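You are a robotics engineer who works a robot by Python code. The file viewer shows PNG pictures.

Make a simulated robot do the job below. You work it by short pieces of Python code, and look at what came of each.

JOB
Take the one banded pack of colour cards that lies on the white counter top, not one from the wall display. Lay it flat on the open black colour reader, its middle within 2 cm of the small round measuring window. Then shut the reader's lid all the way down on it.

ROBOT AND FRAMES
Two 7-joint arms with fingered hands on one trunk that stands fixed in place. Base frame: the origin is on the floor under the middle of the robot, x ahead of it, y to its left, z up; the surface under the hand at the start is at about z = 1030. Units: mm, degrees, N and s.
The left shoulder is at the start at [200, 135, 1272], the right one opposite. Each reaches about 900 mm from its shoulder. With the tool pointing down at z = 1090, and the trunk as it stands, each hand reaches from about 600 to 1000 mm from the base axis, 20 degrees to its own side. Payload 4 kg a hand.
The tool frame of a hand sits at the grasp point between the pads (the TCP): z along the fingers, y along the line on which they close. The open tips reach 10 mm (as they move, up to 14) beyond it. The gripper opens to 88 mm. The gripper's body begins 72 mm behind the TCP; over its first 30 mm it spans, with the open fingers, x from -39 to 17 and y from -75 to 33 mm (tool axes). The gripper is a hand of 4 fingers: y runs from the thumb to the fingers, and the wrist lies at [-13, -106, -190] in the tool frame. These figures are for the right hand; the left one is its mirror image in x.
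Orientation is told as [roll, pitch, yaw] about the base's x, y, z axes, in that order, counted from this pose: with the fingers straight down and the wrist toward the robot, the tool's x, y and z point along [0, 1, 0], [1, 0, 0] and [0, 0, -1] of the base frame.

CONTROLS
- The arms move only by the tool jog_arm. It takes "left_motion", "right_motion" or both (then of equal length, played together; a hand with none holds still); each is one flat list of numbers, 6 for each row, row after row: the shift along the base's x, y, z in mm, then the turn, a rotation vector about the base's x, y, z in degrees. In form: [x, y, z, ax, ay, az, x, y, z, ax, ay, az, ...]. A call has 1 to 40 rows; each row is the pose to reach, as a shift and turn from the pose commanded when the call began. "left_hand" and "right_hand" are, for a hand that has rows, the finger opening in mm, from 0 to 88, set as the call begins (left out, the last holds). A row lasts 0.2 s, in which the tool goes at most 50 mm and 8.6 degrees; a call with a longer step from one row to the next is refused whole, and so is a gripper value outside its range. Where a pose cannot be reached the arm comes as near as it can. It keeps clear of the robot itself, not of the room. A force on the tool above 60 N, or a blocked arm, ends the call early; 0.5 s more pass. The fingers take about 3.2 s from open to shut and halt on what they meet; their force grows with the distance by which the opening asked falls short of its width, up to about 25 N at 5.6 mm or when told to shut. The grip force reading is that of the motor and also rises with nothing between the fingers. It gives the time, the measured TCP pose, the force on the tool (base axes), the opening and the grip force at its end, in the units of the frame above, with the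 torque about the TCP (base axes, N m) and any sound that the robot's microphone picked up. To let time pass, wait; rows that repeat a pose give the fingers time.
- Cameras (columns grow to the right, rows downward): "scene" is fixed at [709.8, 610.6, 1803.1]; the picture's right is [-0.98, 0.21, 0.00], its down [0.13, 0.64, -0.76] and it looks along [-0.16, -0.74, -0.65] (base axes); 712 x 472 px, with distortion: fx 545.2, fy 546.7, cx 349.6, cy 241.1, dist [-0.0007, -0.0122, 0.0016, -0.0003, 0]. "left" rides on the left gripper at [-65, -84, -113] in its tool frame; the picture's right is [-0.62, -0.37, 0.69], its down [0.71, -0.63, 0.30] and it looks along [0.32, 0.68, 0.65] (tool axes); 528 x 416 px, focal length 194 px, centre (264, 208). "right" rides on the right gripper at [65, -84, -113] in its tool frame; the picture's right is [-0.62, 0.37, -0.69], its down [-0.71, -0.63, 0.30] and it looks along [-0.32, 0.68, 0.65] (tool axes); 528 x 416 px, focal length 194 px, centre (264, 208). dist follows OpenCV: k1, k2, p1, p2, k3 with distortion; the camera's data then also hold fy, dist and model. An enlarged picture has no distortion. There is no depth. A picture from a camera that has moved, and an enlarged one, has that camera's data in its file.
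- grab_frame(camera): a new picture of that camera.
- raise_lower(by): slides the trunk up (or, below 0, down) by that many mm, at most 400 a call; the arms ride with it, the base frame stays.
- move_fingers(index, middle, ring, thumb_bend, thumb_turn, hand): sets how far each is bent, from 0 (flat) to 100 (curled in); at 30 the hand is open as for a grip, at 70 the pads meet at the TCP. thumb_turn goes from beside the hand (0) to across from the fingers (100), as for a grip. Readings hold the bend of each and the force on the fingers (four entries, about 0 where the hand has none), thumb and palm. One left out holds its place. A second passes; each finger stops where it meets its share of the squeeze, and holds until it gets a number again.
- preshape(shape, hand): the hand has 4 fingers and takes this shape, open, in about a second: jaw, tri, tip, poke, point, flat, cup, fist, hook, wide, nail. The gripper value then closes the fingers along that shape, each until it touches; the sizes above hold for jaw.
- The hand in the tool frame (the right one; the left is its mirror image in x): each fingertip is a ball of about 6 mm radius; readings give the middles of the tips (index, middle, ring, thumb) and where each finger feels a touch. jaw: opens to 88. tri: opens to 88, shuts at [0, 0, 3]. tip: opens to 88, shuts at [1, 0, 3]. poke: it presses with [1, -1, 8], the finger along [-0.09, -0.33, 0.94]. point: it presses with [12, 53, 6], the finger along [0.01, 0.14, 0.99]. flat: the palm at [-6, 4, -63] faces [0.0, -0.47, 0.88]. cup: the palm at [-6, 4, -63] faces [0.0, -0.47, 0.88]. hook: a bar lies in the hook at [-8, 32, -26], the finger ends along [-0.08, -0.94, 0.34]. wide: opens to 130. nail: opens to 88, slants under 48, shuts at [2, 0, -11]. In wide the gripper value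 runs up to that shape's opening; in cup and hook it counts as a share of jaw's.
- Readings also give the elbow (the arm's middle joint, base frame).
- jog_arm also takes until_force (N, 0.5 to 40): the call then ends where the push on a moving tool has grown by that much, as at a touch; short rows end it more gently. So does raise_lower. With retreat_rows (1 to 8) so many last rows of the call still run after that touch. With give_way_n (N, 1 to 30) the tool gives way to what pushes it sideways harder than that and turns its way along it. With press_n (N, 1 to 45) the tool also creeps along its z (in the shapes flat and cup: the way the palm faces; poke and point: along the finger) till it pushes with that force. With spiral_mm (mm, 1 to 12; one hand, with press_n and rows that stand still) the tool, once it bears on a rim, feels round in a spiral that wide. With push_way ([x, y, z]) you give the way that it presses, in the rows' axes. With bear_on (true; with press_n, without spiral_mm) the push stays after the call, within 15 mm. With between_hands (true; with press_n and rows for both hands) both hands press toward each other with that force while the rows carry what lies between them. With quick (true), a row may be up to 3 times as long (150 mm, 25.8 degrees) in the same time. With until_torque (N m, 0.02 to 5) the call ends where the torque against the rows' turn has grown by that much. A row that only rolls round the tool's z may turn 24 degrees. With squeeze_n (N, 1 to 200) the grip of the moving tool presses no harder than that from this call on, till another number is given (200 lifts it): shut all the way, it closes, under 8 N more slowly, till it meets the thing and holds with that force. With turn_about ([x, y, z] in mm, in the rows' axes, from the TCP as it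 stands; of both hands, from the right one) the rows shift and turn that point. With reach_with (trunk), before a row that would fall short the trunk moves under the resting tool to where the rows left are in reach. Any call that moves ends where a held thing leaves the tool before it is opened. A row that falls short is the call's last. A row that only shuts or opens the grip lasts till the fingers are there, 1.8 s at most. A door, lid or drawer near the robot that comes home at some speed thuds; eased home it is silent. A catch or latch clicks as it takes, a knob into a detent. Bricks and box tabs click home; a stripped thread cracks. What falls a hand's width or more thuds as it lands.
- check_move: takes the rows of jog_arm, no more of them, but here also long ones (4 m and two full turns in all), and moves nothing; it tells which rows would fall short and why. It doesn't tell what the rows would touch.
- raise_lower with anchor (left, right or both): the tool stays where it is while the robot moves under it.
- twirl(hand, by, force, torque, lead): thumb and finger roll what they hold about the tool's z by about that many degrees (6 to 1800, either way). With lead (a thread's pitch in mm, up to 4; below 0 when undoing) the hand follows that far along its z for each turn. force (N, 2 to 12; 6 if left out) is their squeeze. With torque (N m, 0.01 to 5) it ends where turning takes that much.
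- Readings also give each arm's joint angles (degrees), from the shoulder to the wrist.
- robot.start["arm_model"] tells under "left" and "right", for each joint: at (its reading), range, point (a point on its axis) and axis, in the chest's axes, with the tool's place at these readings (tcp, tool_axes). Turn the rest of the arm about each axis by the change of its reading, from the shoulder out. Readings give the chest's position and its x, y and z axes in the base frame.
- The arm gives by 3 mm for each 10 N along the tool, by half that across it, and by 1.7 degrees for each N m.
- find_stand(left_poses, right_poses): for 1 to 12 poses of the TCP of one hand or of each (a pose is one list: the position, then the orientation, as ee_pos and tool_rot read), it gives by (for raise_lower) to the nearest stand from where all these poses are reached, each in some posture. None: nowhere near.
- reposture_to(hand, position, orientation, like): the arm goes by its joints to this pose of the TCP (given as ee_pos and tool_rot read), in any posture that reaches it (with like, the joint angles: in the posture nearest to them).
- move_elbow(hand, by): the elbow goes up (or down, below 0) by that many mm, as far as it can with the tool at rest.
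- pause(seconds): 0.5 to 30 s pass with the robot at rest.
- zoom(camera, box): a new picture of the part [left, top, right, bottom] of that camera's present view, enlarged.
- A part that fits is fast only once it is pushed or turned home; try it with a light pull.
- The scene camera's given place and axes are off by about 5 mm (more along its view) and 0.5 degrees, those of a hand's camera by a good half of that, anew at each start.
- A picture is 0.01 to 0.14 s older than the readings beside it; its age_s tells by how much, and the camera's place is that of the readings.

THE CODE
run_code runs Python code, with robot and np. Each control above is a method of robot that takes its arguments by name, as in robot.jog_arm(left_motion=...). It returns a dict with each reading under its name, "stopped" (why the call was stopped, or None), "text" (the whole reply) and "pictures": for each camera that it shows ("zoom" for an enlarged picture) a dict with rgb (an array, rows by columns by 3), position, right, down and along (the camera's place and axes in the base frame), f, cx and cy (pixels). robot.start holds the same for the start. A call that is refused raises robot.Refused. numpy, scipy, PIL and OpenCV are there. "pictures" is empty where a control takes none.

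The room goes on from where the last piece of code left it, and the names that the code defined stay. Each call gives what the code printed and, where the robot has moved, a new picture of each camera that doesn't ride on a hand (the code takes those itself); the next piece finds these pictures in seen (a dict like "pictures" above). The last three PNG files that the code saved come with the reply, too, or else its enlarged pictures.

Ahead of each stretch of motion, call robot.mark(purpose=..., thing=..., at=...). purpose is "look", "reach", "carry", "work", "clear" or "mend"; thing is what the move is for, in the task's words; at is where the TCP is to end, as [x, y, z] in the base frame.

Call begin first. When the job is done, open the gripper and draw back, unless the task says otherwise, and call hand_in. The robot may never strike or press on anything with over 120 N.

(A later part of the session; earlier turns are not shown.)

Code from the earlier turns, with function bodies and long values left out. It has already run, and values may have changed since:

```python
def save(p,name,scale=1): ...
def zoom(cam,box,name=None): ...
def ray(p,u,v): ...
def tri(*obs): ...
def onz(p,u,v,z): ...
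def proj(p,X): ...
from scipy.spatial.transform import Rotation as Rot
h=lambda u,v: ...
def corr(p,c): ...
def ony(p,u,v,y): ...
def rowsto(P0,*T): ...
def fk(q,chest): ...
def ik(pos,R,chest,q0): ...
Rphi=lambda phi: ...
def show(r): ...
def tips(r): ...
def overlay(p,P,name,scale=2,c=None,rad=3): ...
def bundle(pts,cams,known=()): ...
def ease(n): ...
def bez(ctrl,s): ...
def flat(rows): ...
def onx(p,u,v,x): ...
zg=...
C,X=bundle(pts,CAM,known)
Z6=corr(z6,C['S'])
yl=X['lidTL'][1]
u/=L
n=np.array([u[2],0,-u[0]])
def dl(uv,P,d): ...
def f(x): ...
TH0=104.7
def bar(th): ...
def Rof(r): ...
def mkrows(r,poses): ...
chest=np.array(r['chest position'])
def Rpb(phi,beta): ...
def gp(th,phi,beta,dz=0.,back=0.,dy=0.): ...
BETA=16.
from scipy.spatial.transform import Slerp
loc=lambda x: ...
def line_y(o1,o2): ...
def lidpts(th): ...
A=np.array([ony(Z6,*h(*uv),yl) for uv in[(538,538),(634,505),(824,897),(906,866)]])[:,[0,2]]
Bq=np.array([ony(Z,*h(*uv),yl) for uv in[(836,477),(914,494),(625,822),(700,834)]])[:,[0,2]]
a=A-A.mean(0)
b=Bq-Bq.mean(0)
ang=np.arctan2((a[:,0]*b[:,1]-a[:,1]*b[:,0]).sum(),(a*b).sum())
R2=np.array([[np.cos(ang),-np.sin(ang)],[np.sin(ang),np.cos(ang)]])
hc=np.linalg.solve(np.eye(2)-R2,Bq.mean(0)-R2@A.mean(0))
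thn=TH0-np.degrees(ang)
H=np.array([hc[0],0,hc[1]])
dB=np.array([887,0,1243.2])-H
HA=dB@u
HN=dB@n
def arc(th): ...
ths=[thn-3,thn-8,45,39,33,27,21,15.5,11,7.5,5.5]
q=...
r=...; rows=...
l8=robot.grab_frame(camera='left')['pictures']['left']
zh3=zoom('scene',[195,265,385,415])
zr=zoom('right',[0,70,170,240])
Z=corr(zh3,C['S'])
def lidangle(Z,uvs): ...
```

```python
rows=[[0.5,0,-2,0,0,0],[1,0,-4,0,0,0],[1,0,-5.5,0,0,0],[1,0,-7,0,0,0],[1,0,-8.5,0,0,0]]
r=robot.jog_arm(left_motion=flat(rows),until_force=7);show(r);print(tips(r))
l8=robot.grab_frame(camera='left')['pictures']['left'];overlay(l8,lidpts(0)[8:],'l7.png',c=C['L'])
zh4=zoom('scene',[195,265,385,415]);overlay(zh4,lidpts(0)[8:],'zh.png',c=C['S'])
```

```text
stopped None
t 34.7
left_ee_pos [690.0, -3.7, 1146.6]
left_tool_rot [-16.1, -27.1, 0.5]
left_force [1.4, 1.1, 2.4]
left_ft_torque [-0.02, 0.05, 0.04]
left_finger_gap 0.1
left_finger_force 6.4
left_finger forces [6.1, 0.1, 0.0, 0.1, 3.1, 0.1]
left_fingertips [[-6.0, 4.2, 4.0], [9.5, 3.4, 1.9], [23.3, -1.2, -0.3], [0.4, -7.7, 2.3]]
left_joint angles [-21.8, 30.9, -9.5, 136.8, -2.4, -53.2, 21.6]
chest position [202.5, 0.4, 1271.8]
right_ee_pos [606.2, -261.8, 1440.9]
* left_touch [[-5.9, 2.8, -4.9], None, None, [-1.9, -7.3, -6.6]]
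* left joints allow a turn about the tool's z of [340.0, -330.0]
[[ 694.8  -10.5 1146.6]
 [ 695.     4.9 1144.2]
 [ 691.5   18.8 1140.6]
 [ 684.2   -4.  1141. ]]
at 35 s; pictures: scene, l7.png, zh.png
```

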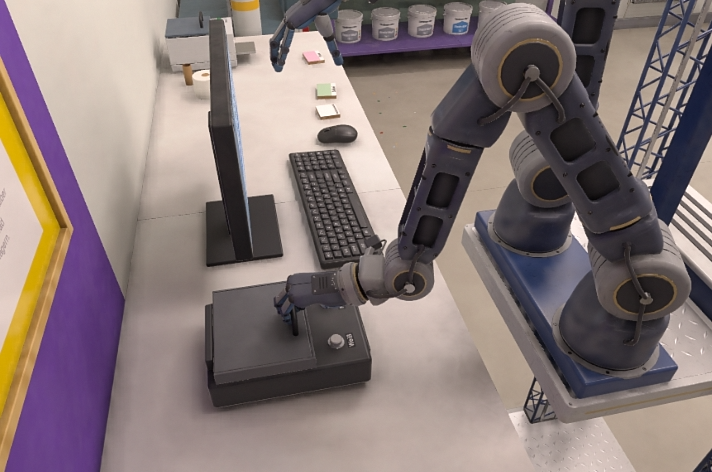

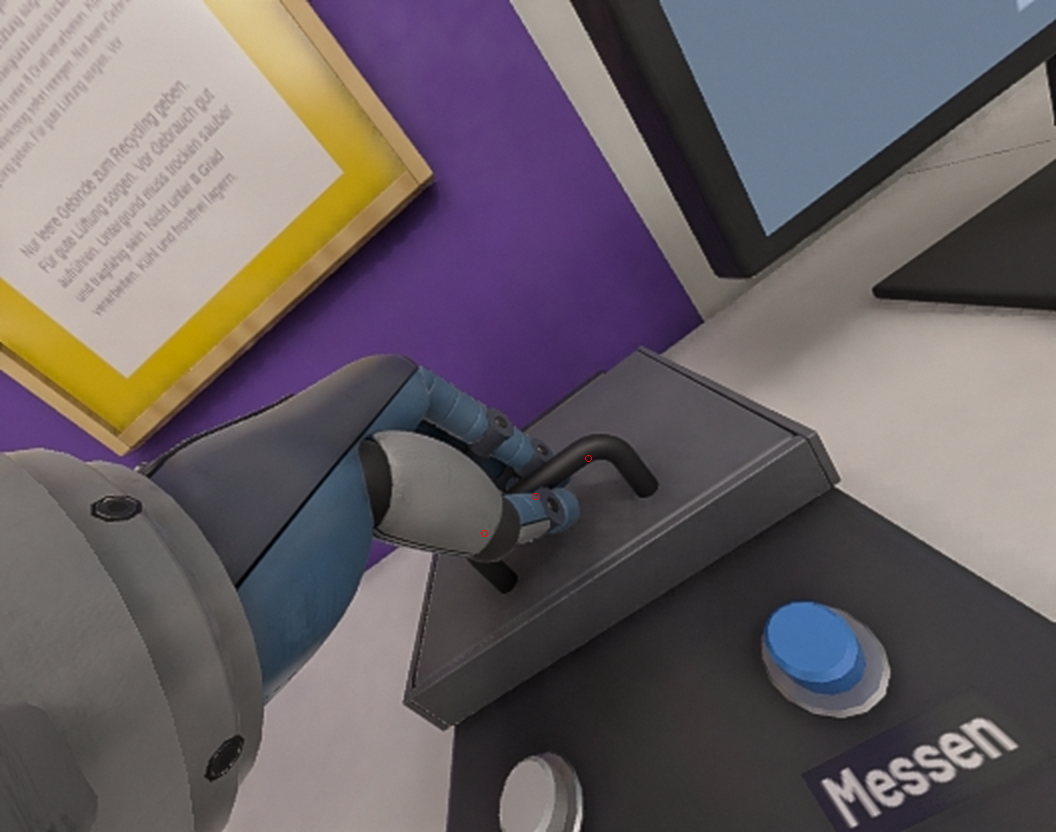

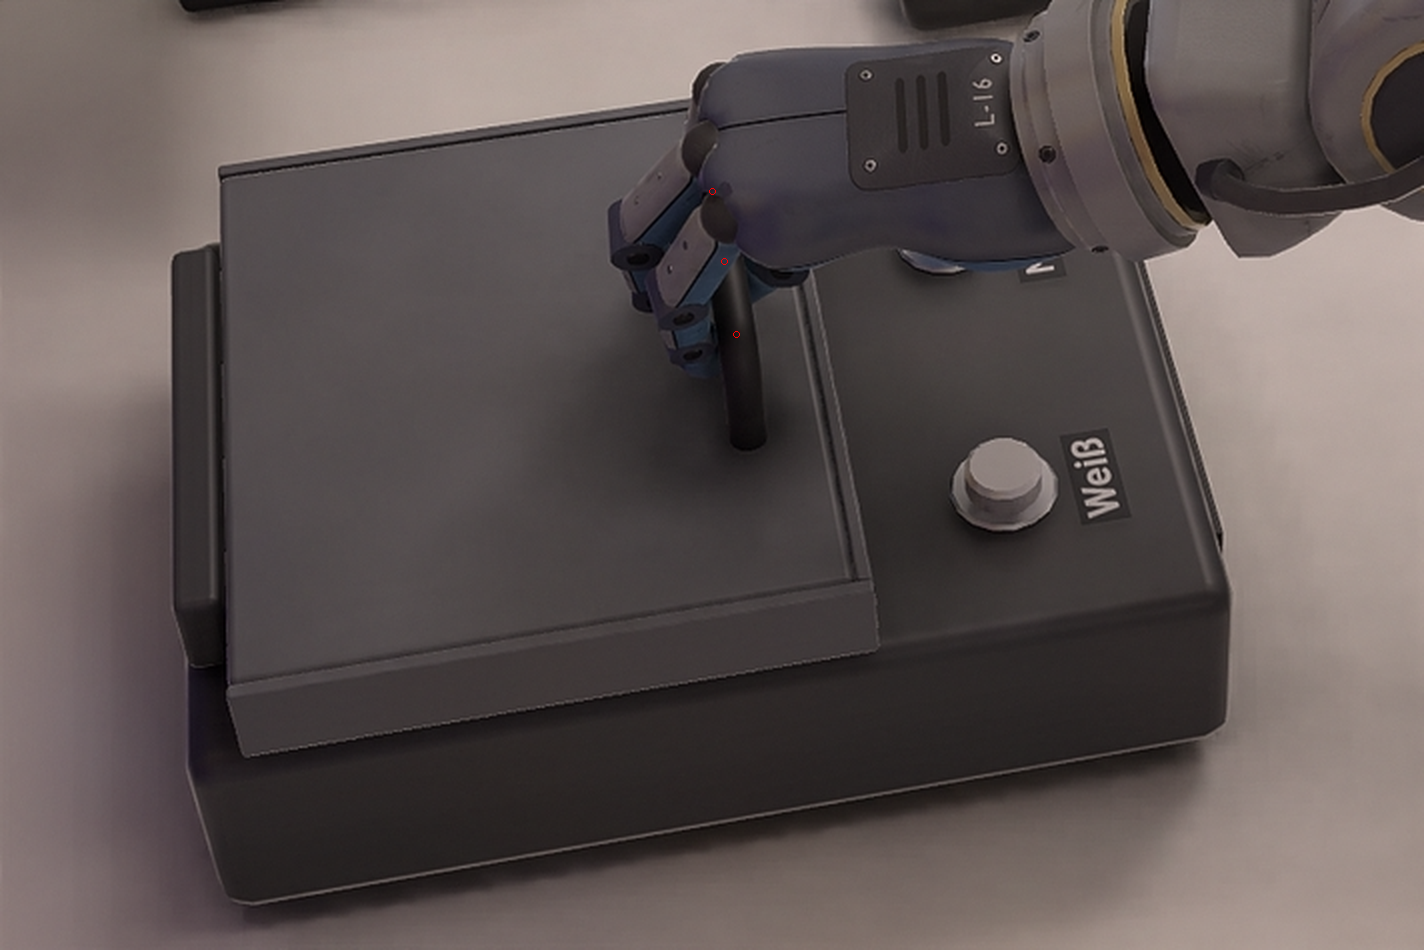

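```python
print(lidangle(corr(zh4,C['S']),[(872,581),(879,650),(227,691),(246,757)]))
robot.mark(purpose='clear',thing="reader's lid",at=[650,15,1280])
r=robot.jog_arm(left_motion=[0,0,0,0,0,0],left_hand=26);print(r['left_finger_gap'],r['left_finger forces'],r['left_force'],tips(r))
P0=np.array(r['left_ee_pos']);sl=Slerp([0,1],Rot.from_matrix([Rof(r),Rpb(15,BETA)]))
poses=[(bez([P0,P0-60*Rphi(27)[:,2],[650,15,1280]],s),sl(s).as_matrix()) for s in ease(8)]
rows=mkrows(r,poses)
t=robot.check_move(left_motion=flat(rows))['text'];print(t)
if r['left_finger_gap']>20 and max(r['left_finger forces'])<1.5 and 'every row' in t:
    r=robot.jog_arm(left_motion=flat(rows));show(r)
l9=robot.grab_frame(camera='left')['pictures']['left'];save(l9,'l7.png',2)
zh5=zoom('scene',[195,265,385,415]);save(zh5,'zh.png',2)
zr=zoom('right',[0,70,170,240]);save(zr,'zr.png',2)
```

```text
(np.float64(0.05941667225282288), array([[ 661.7, 1125.1],
       [ 661.2, 1097.5],
       [ 815.2, 1124.3],
       [ 815. , 1097.8]]))
26.1 [0.0, 0.0, 0.1, 0.1, 0.0, 0.1] [0.8, 0.2, 0.6] [[ 708.1   -8.9 1152.9]
 [ 709.6    5.3 1149.6]
 [ 709.6   18.1 1148.9]
 [ 674.3   -5.  1134. ]]
every row is in reach
left fingertips at the last pose, as now bent (base frame): [[668.0, 8.0, 1283.0], [669.0, 21.0, 1279.0], [669.0, 36.0, 1278.0], [630.0, 12.0, 1272.0]]
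stopped None
t 38.1
left_ee_pos [648.3, 13.0, 1279.1]
left_tool_rot [-16.1, -15.1, -0.1]
left_force [0.4, -0.3, 0.2]
left_ft_torque [-0.01, 0.0, 0.03]
left_finger_gap 26.2
left_finger_force 0.0
left_finger forces [0.0, 0.1, 0.0, 0.0, 0.1, 0.0]
left_fingertips [[-5.1, 18.8, 3.0], [9.6, 18.8, 2.5], [22.1, 18.5, -0.4], [-0.7, -19.8, 3.4]]
left_joint angles [-14.2, 2.7, -3.6, 133.1, -24.3, -10.9, 40.3]
chest position [202.3, 0.5, 1271.7]
right_ee_pos [606.5, -261.7, 1440.8]
* left joints allow a turn about the tool's z of [0.0, 0.0]
at 38 s; pictures: scene, l7.png, zh.png, zr.png
```

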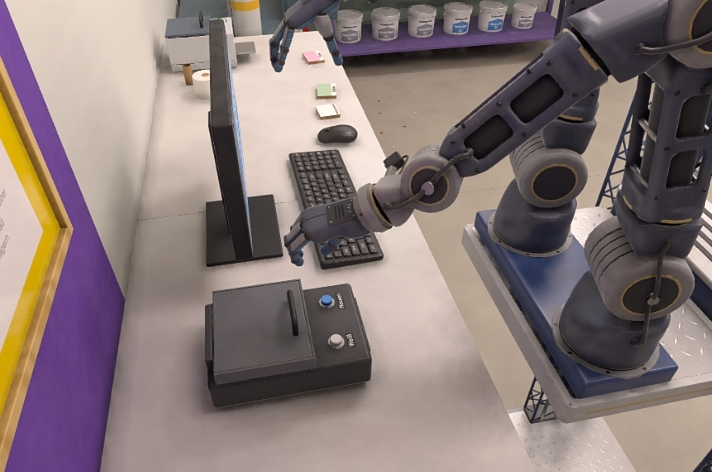

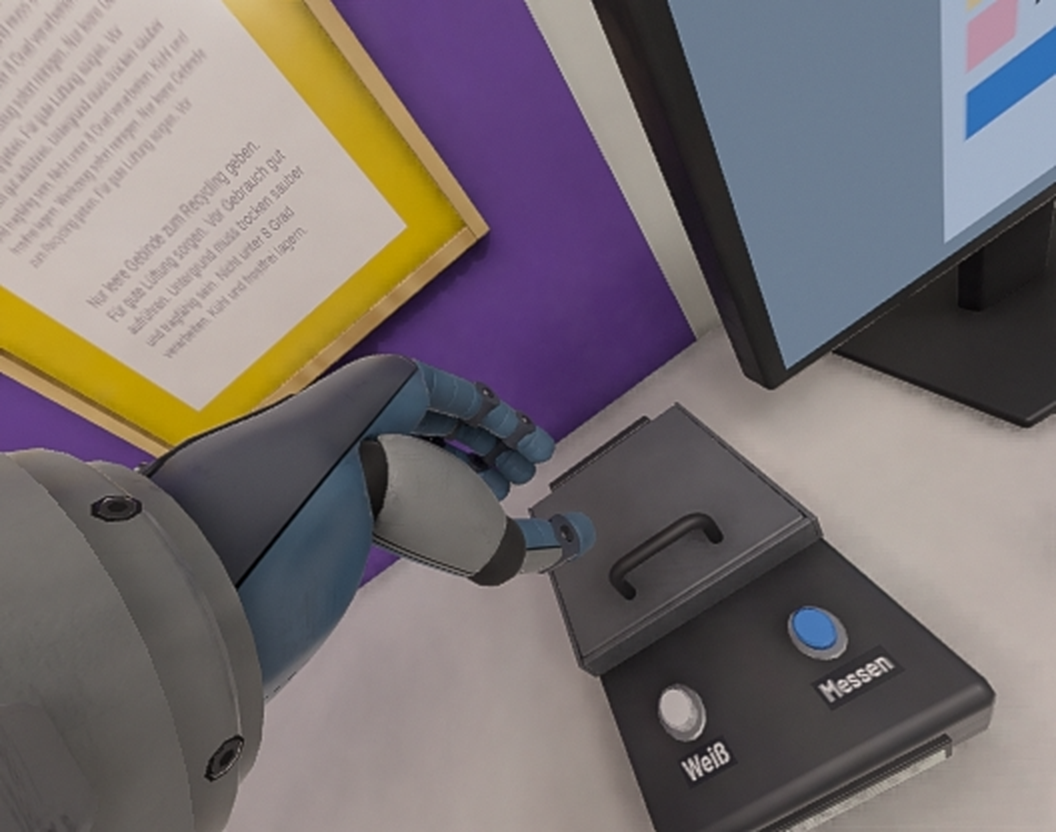

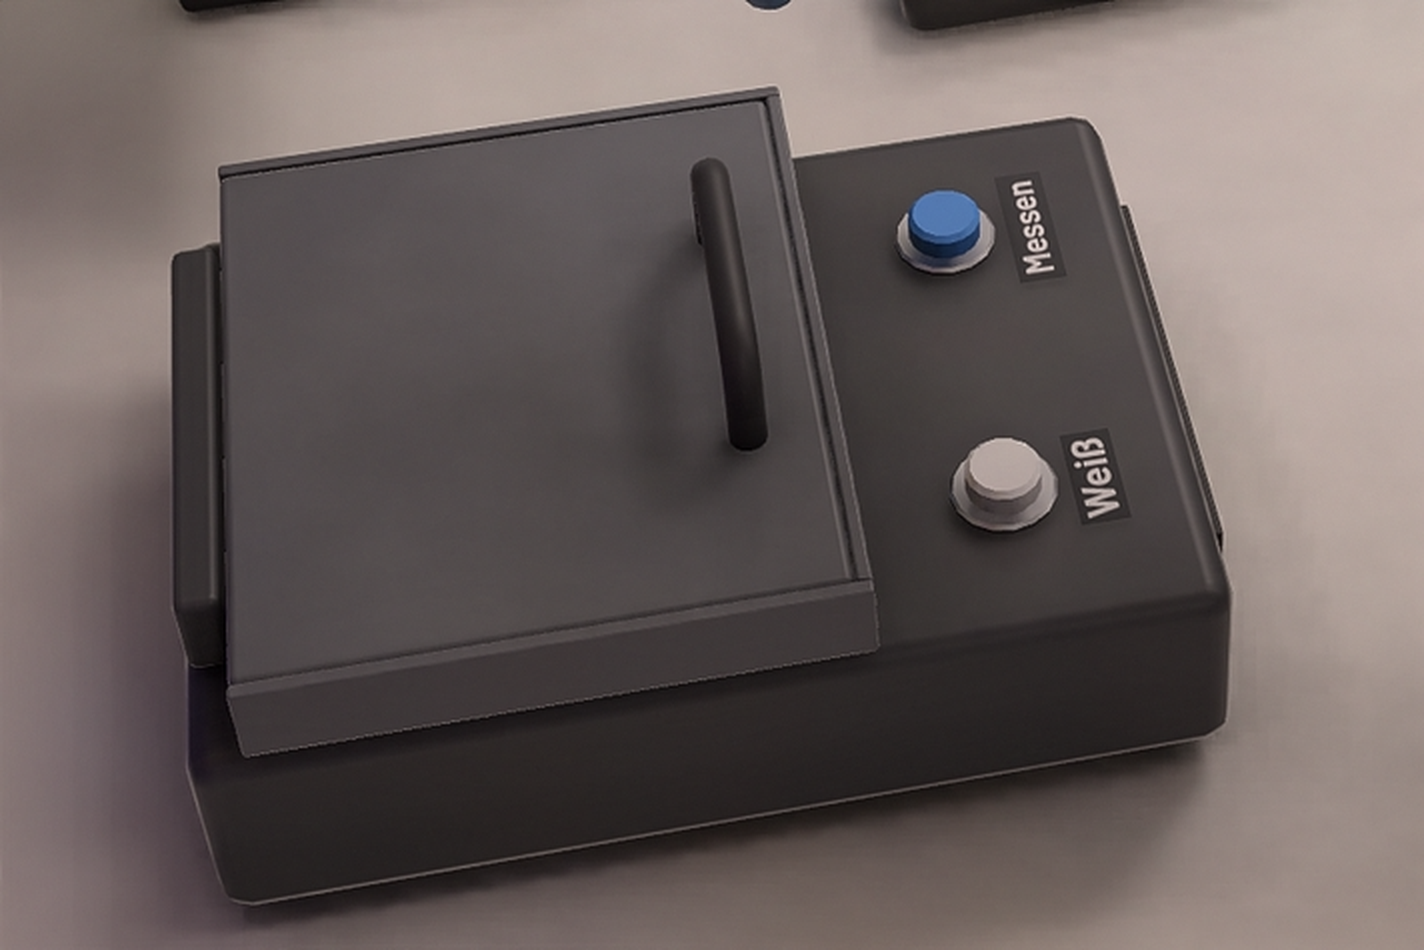

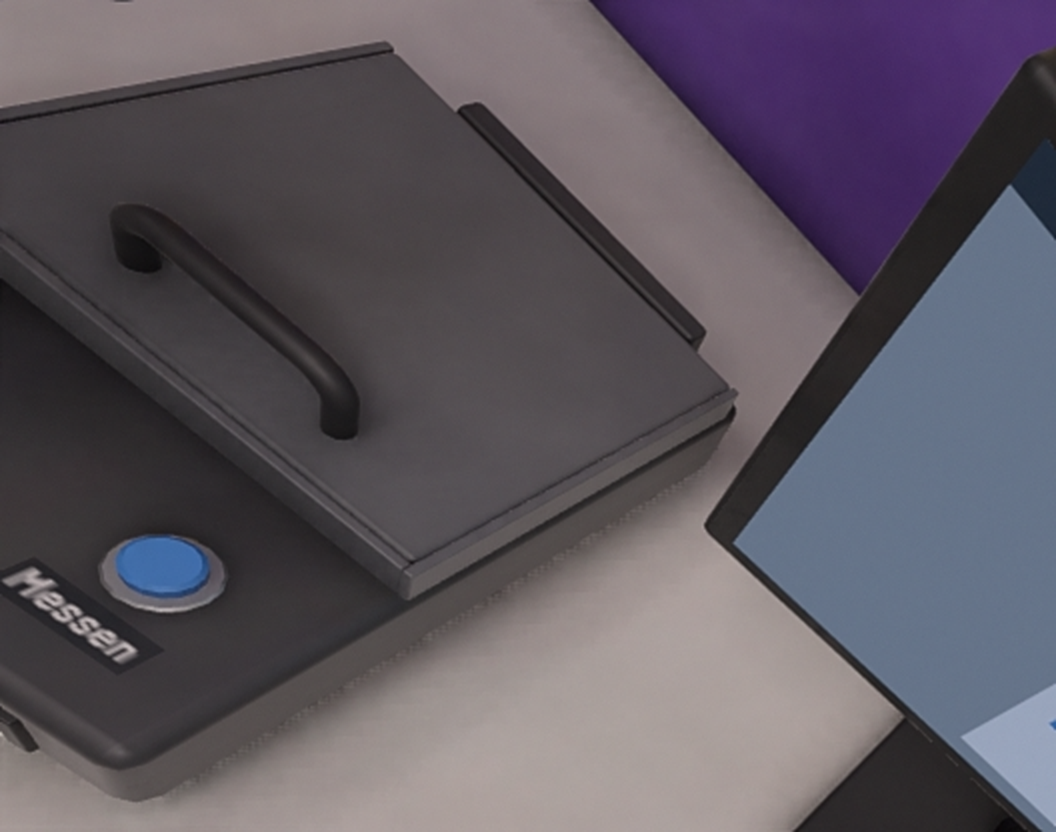

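Request:
hand_in()

```text
Handed in.
```

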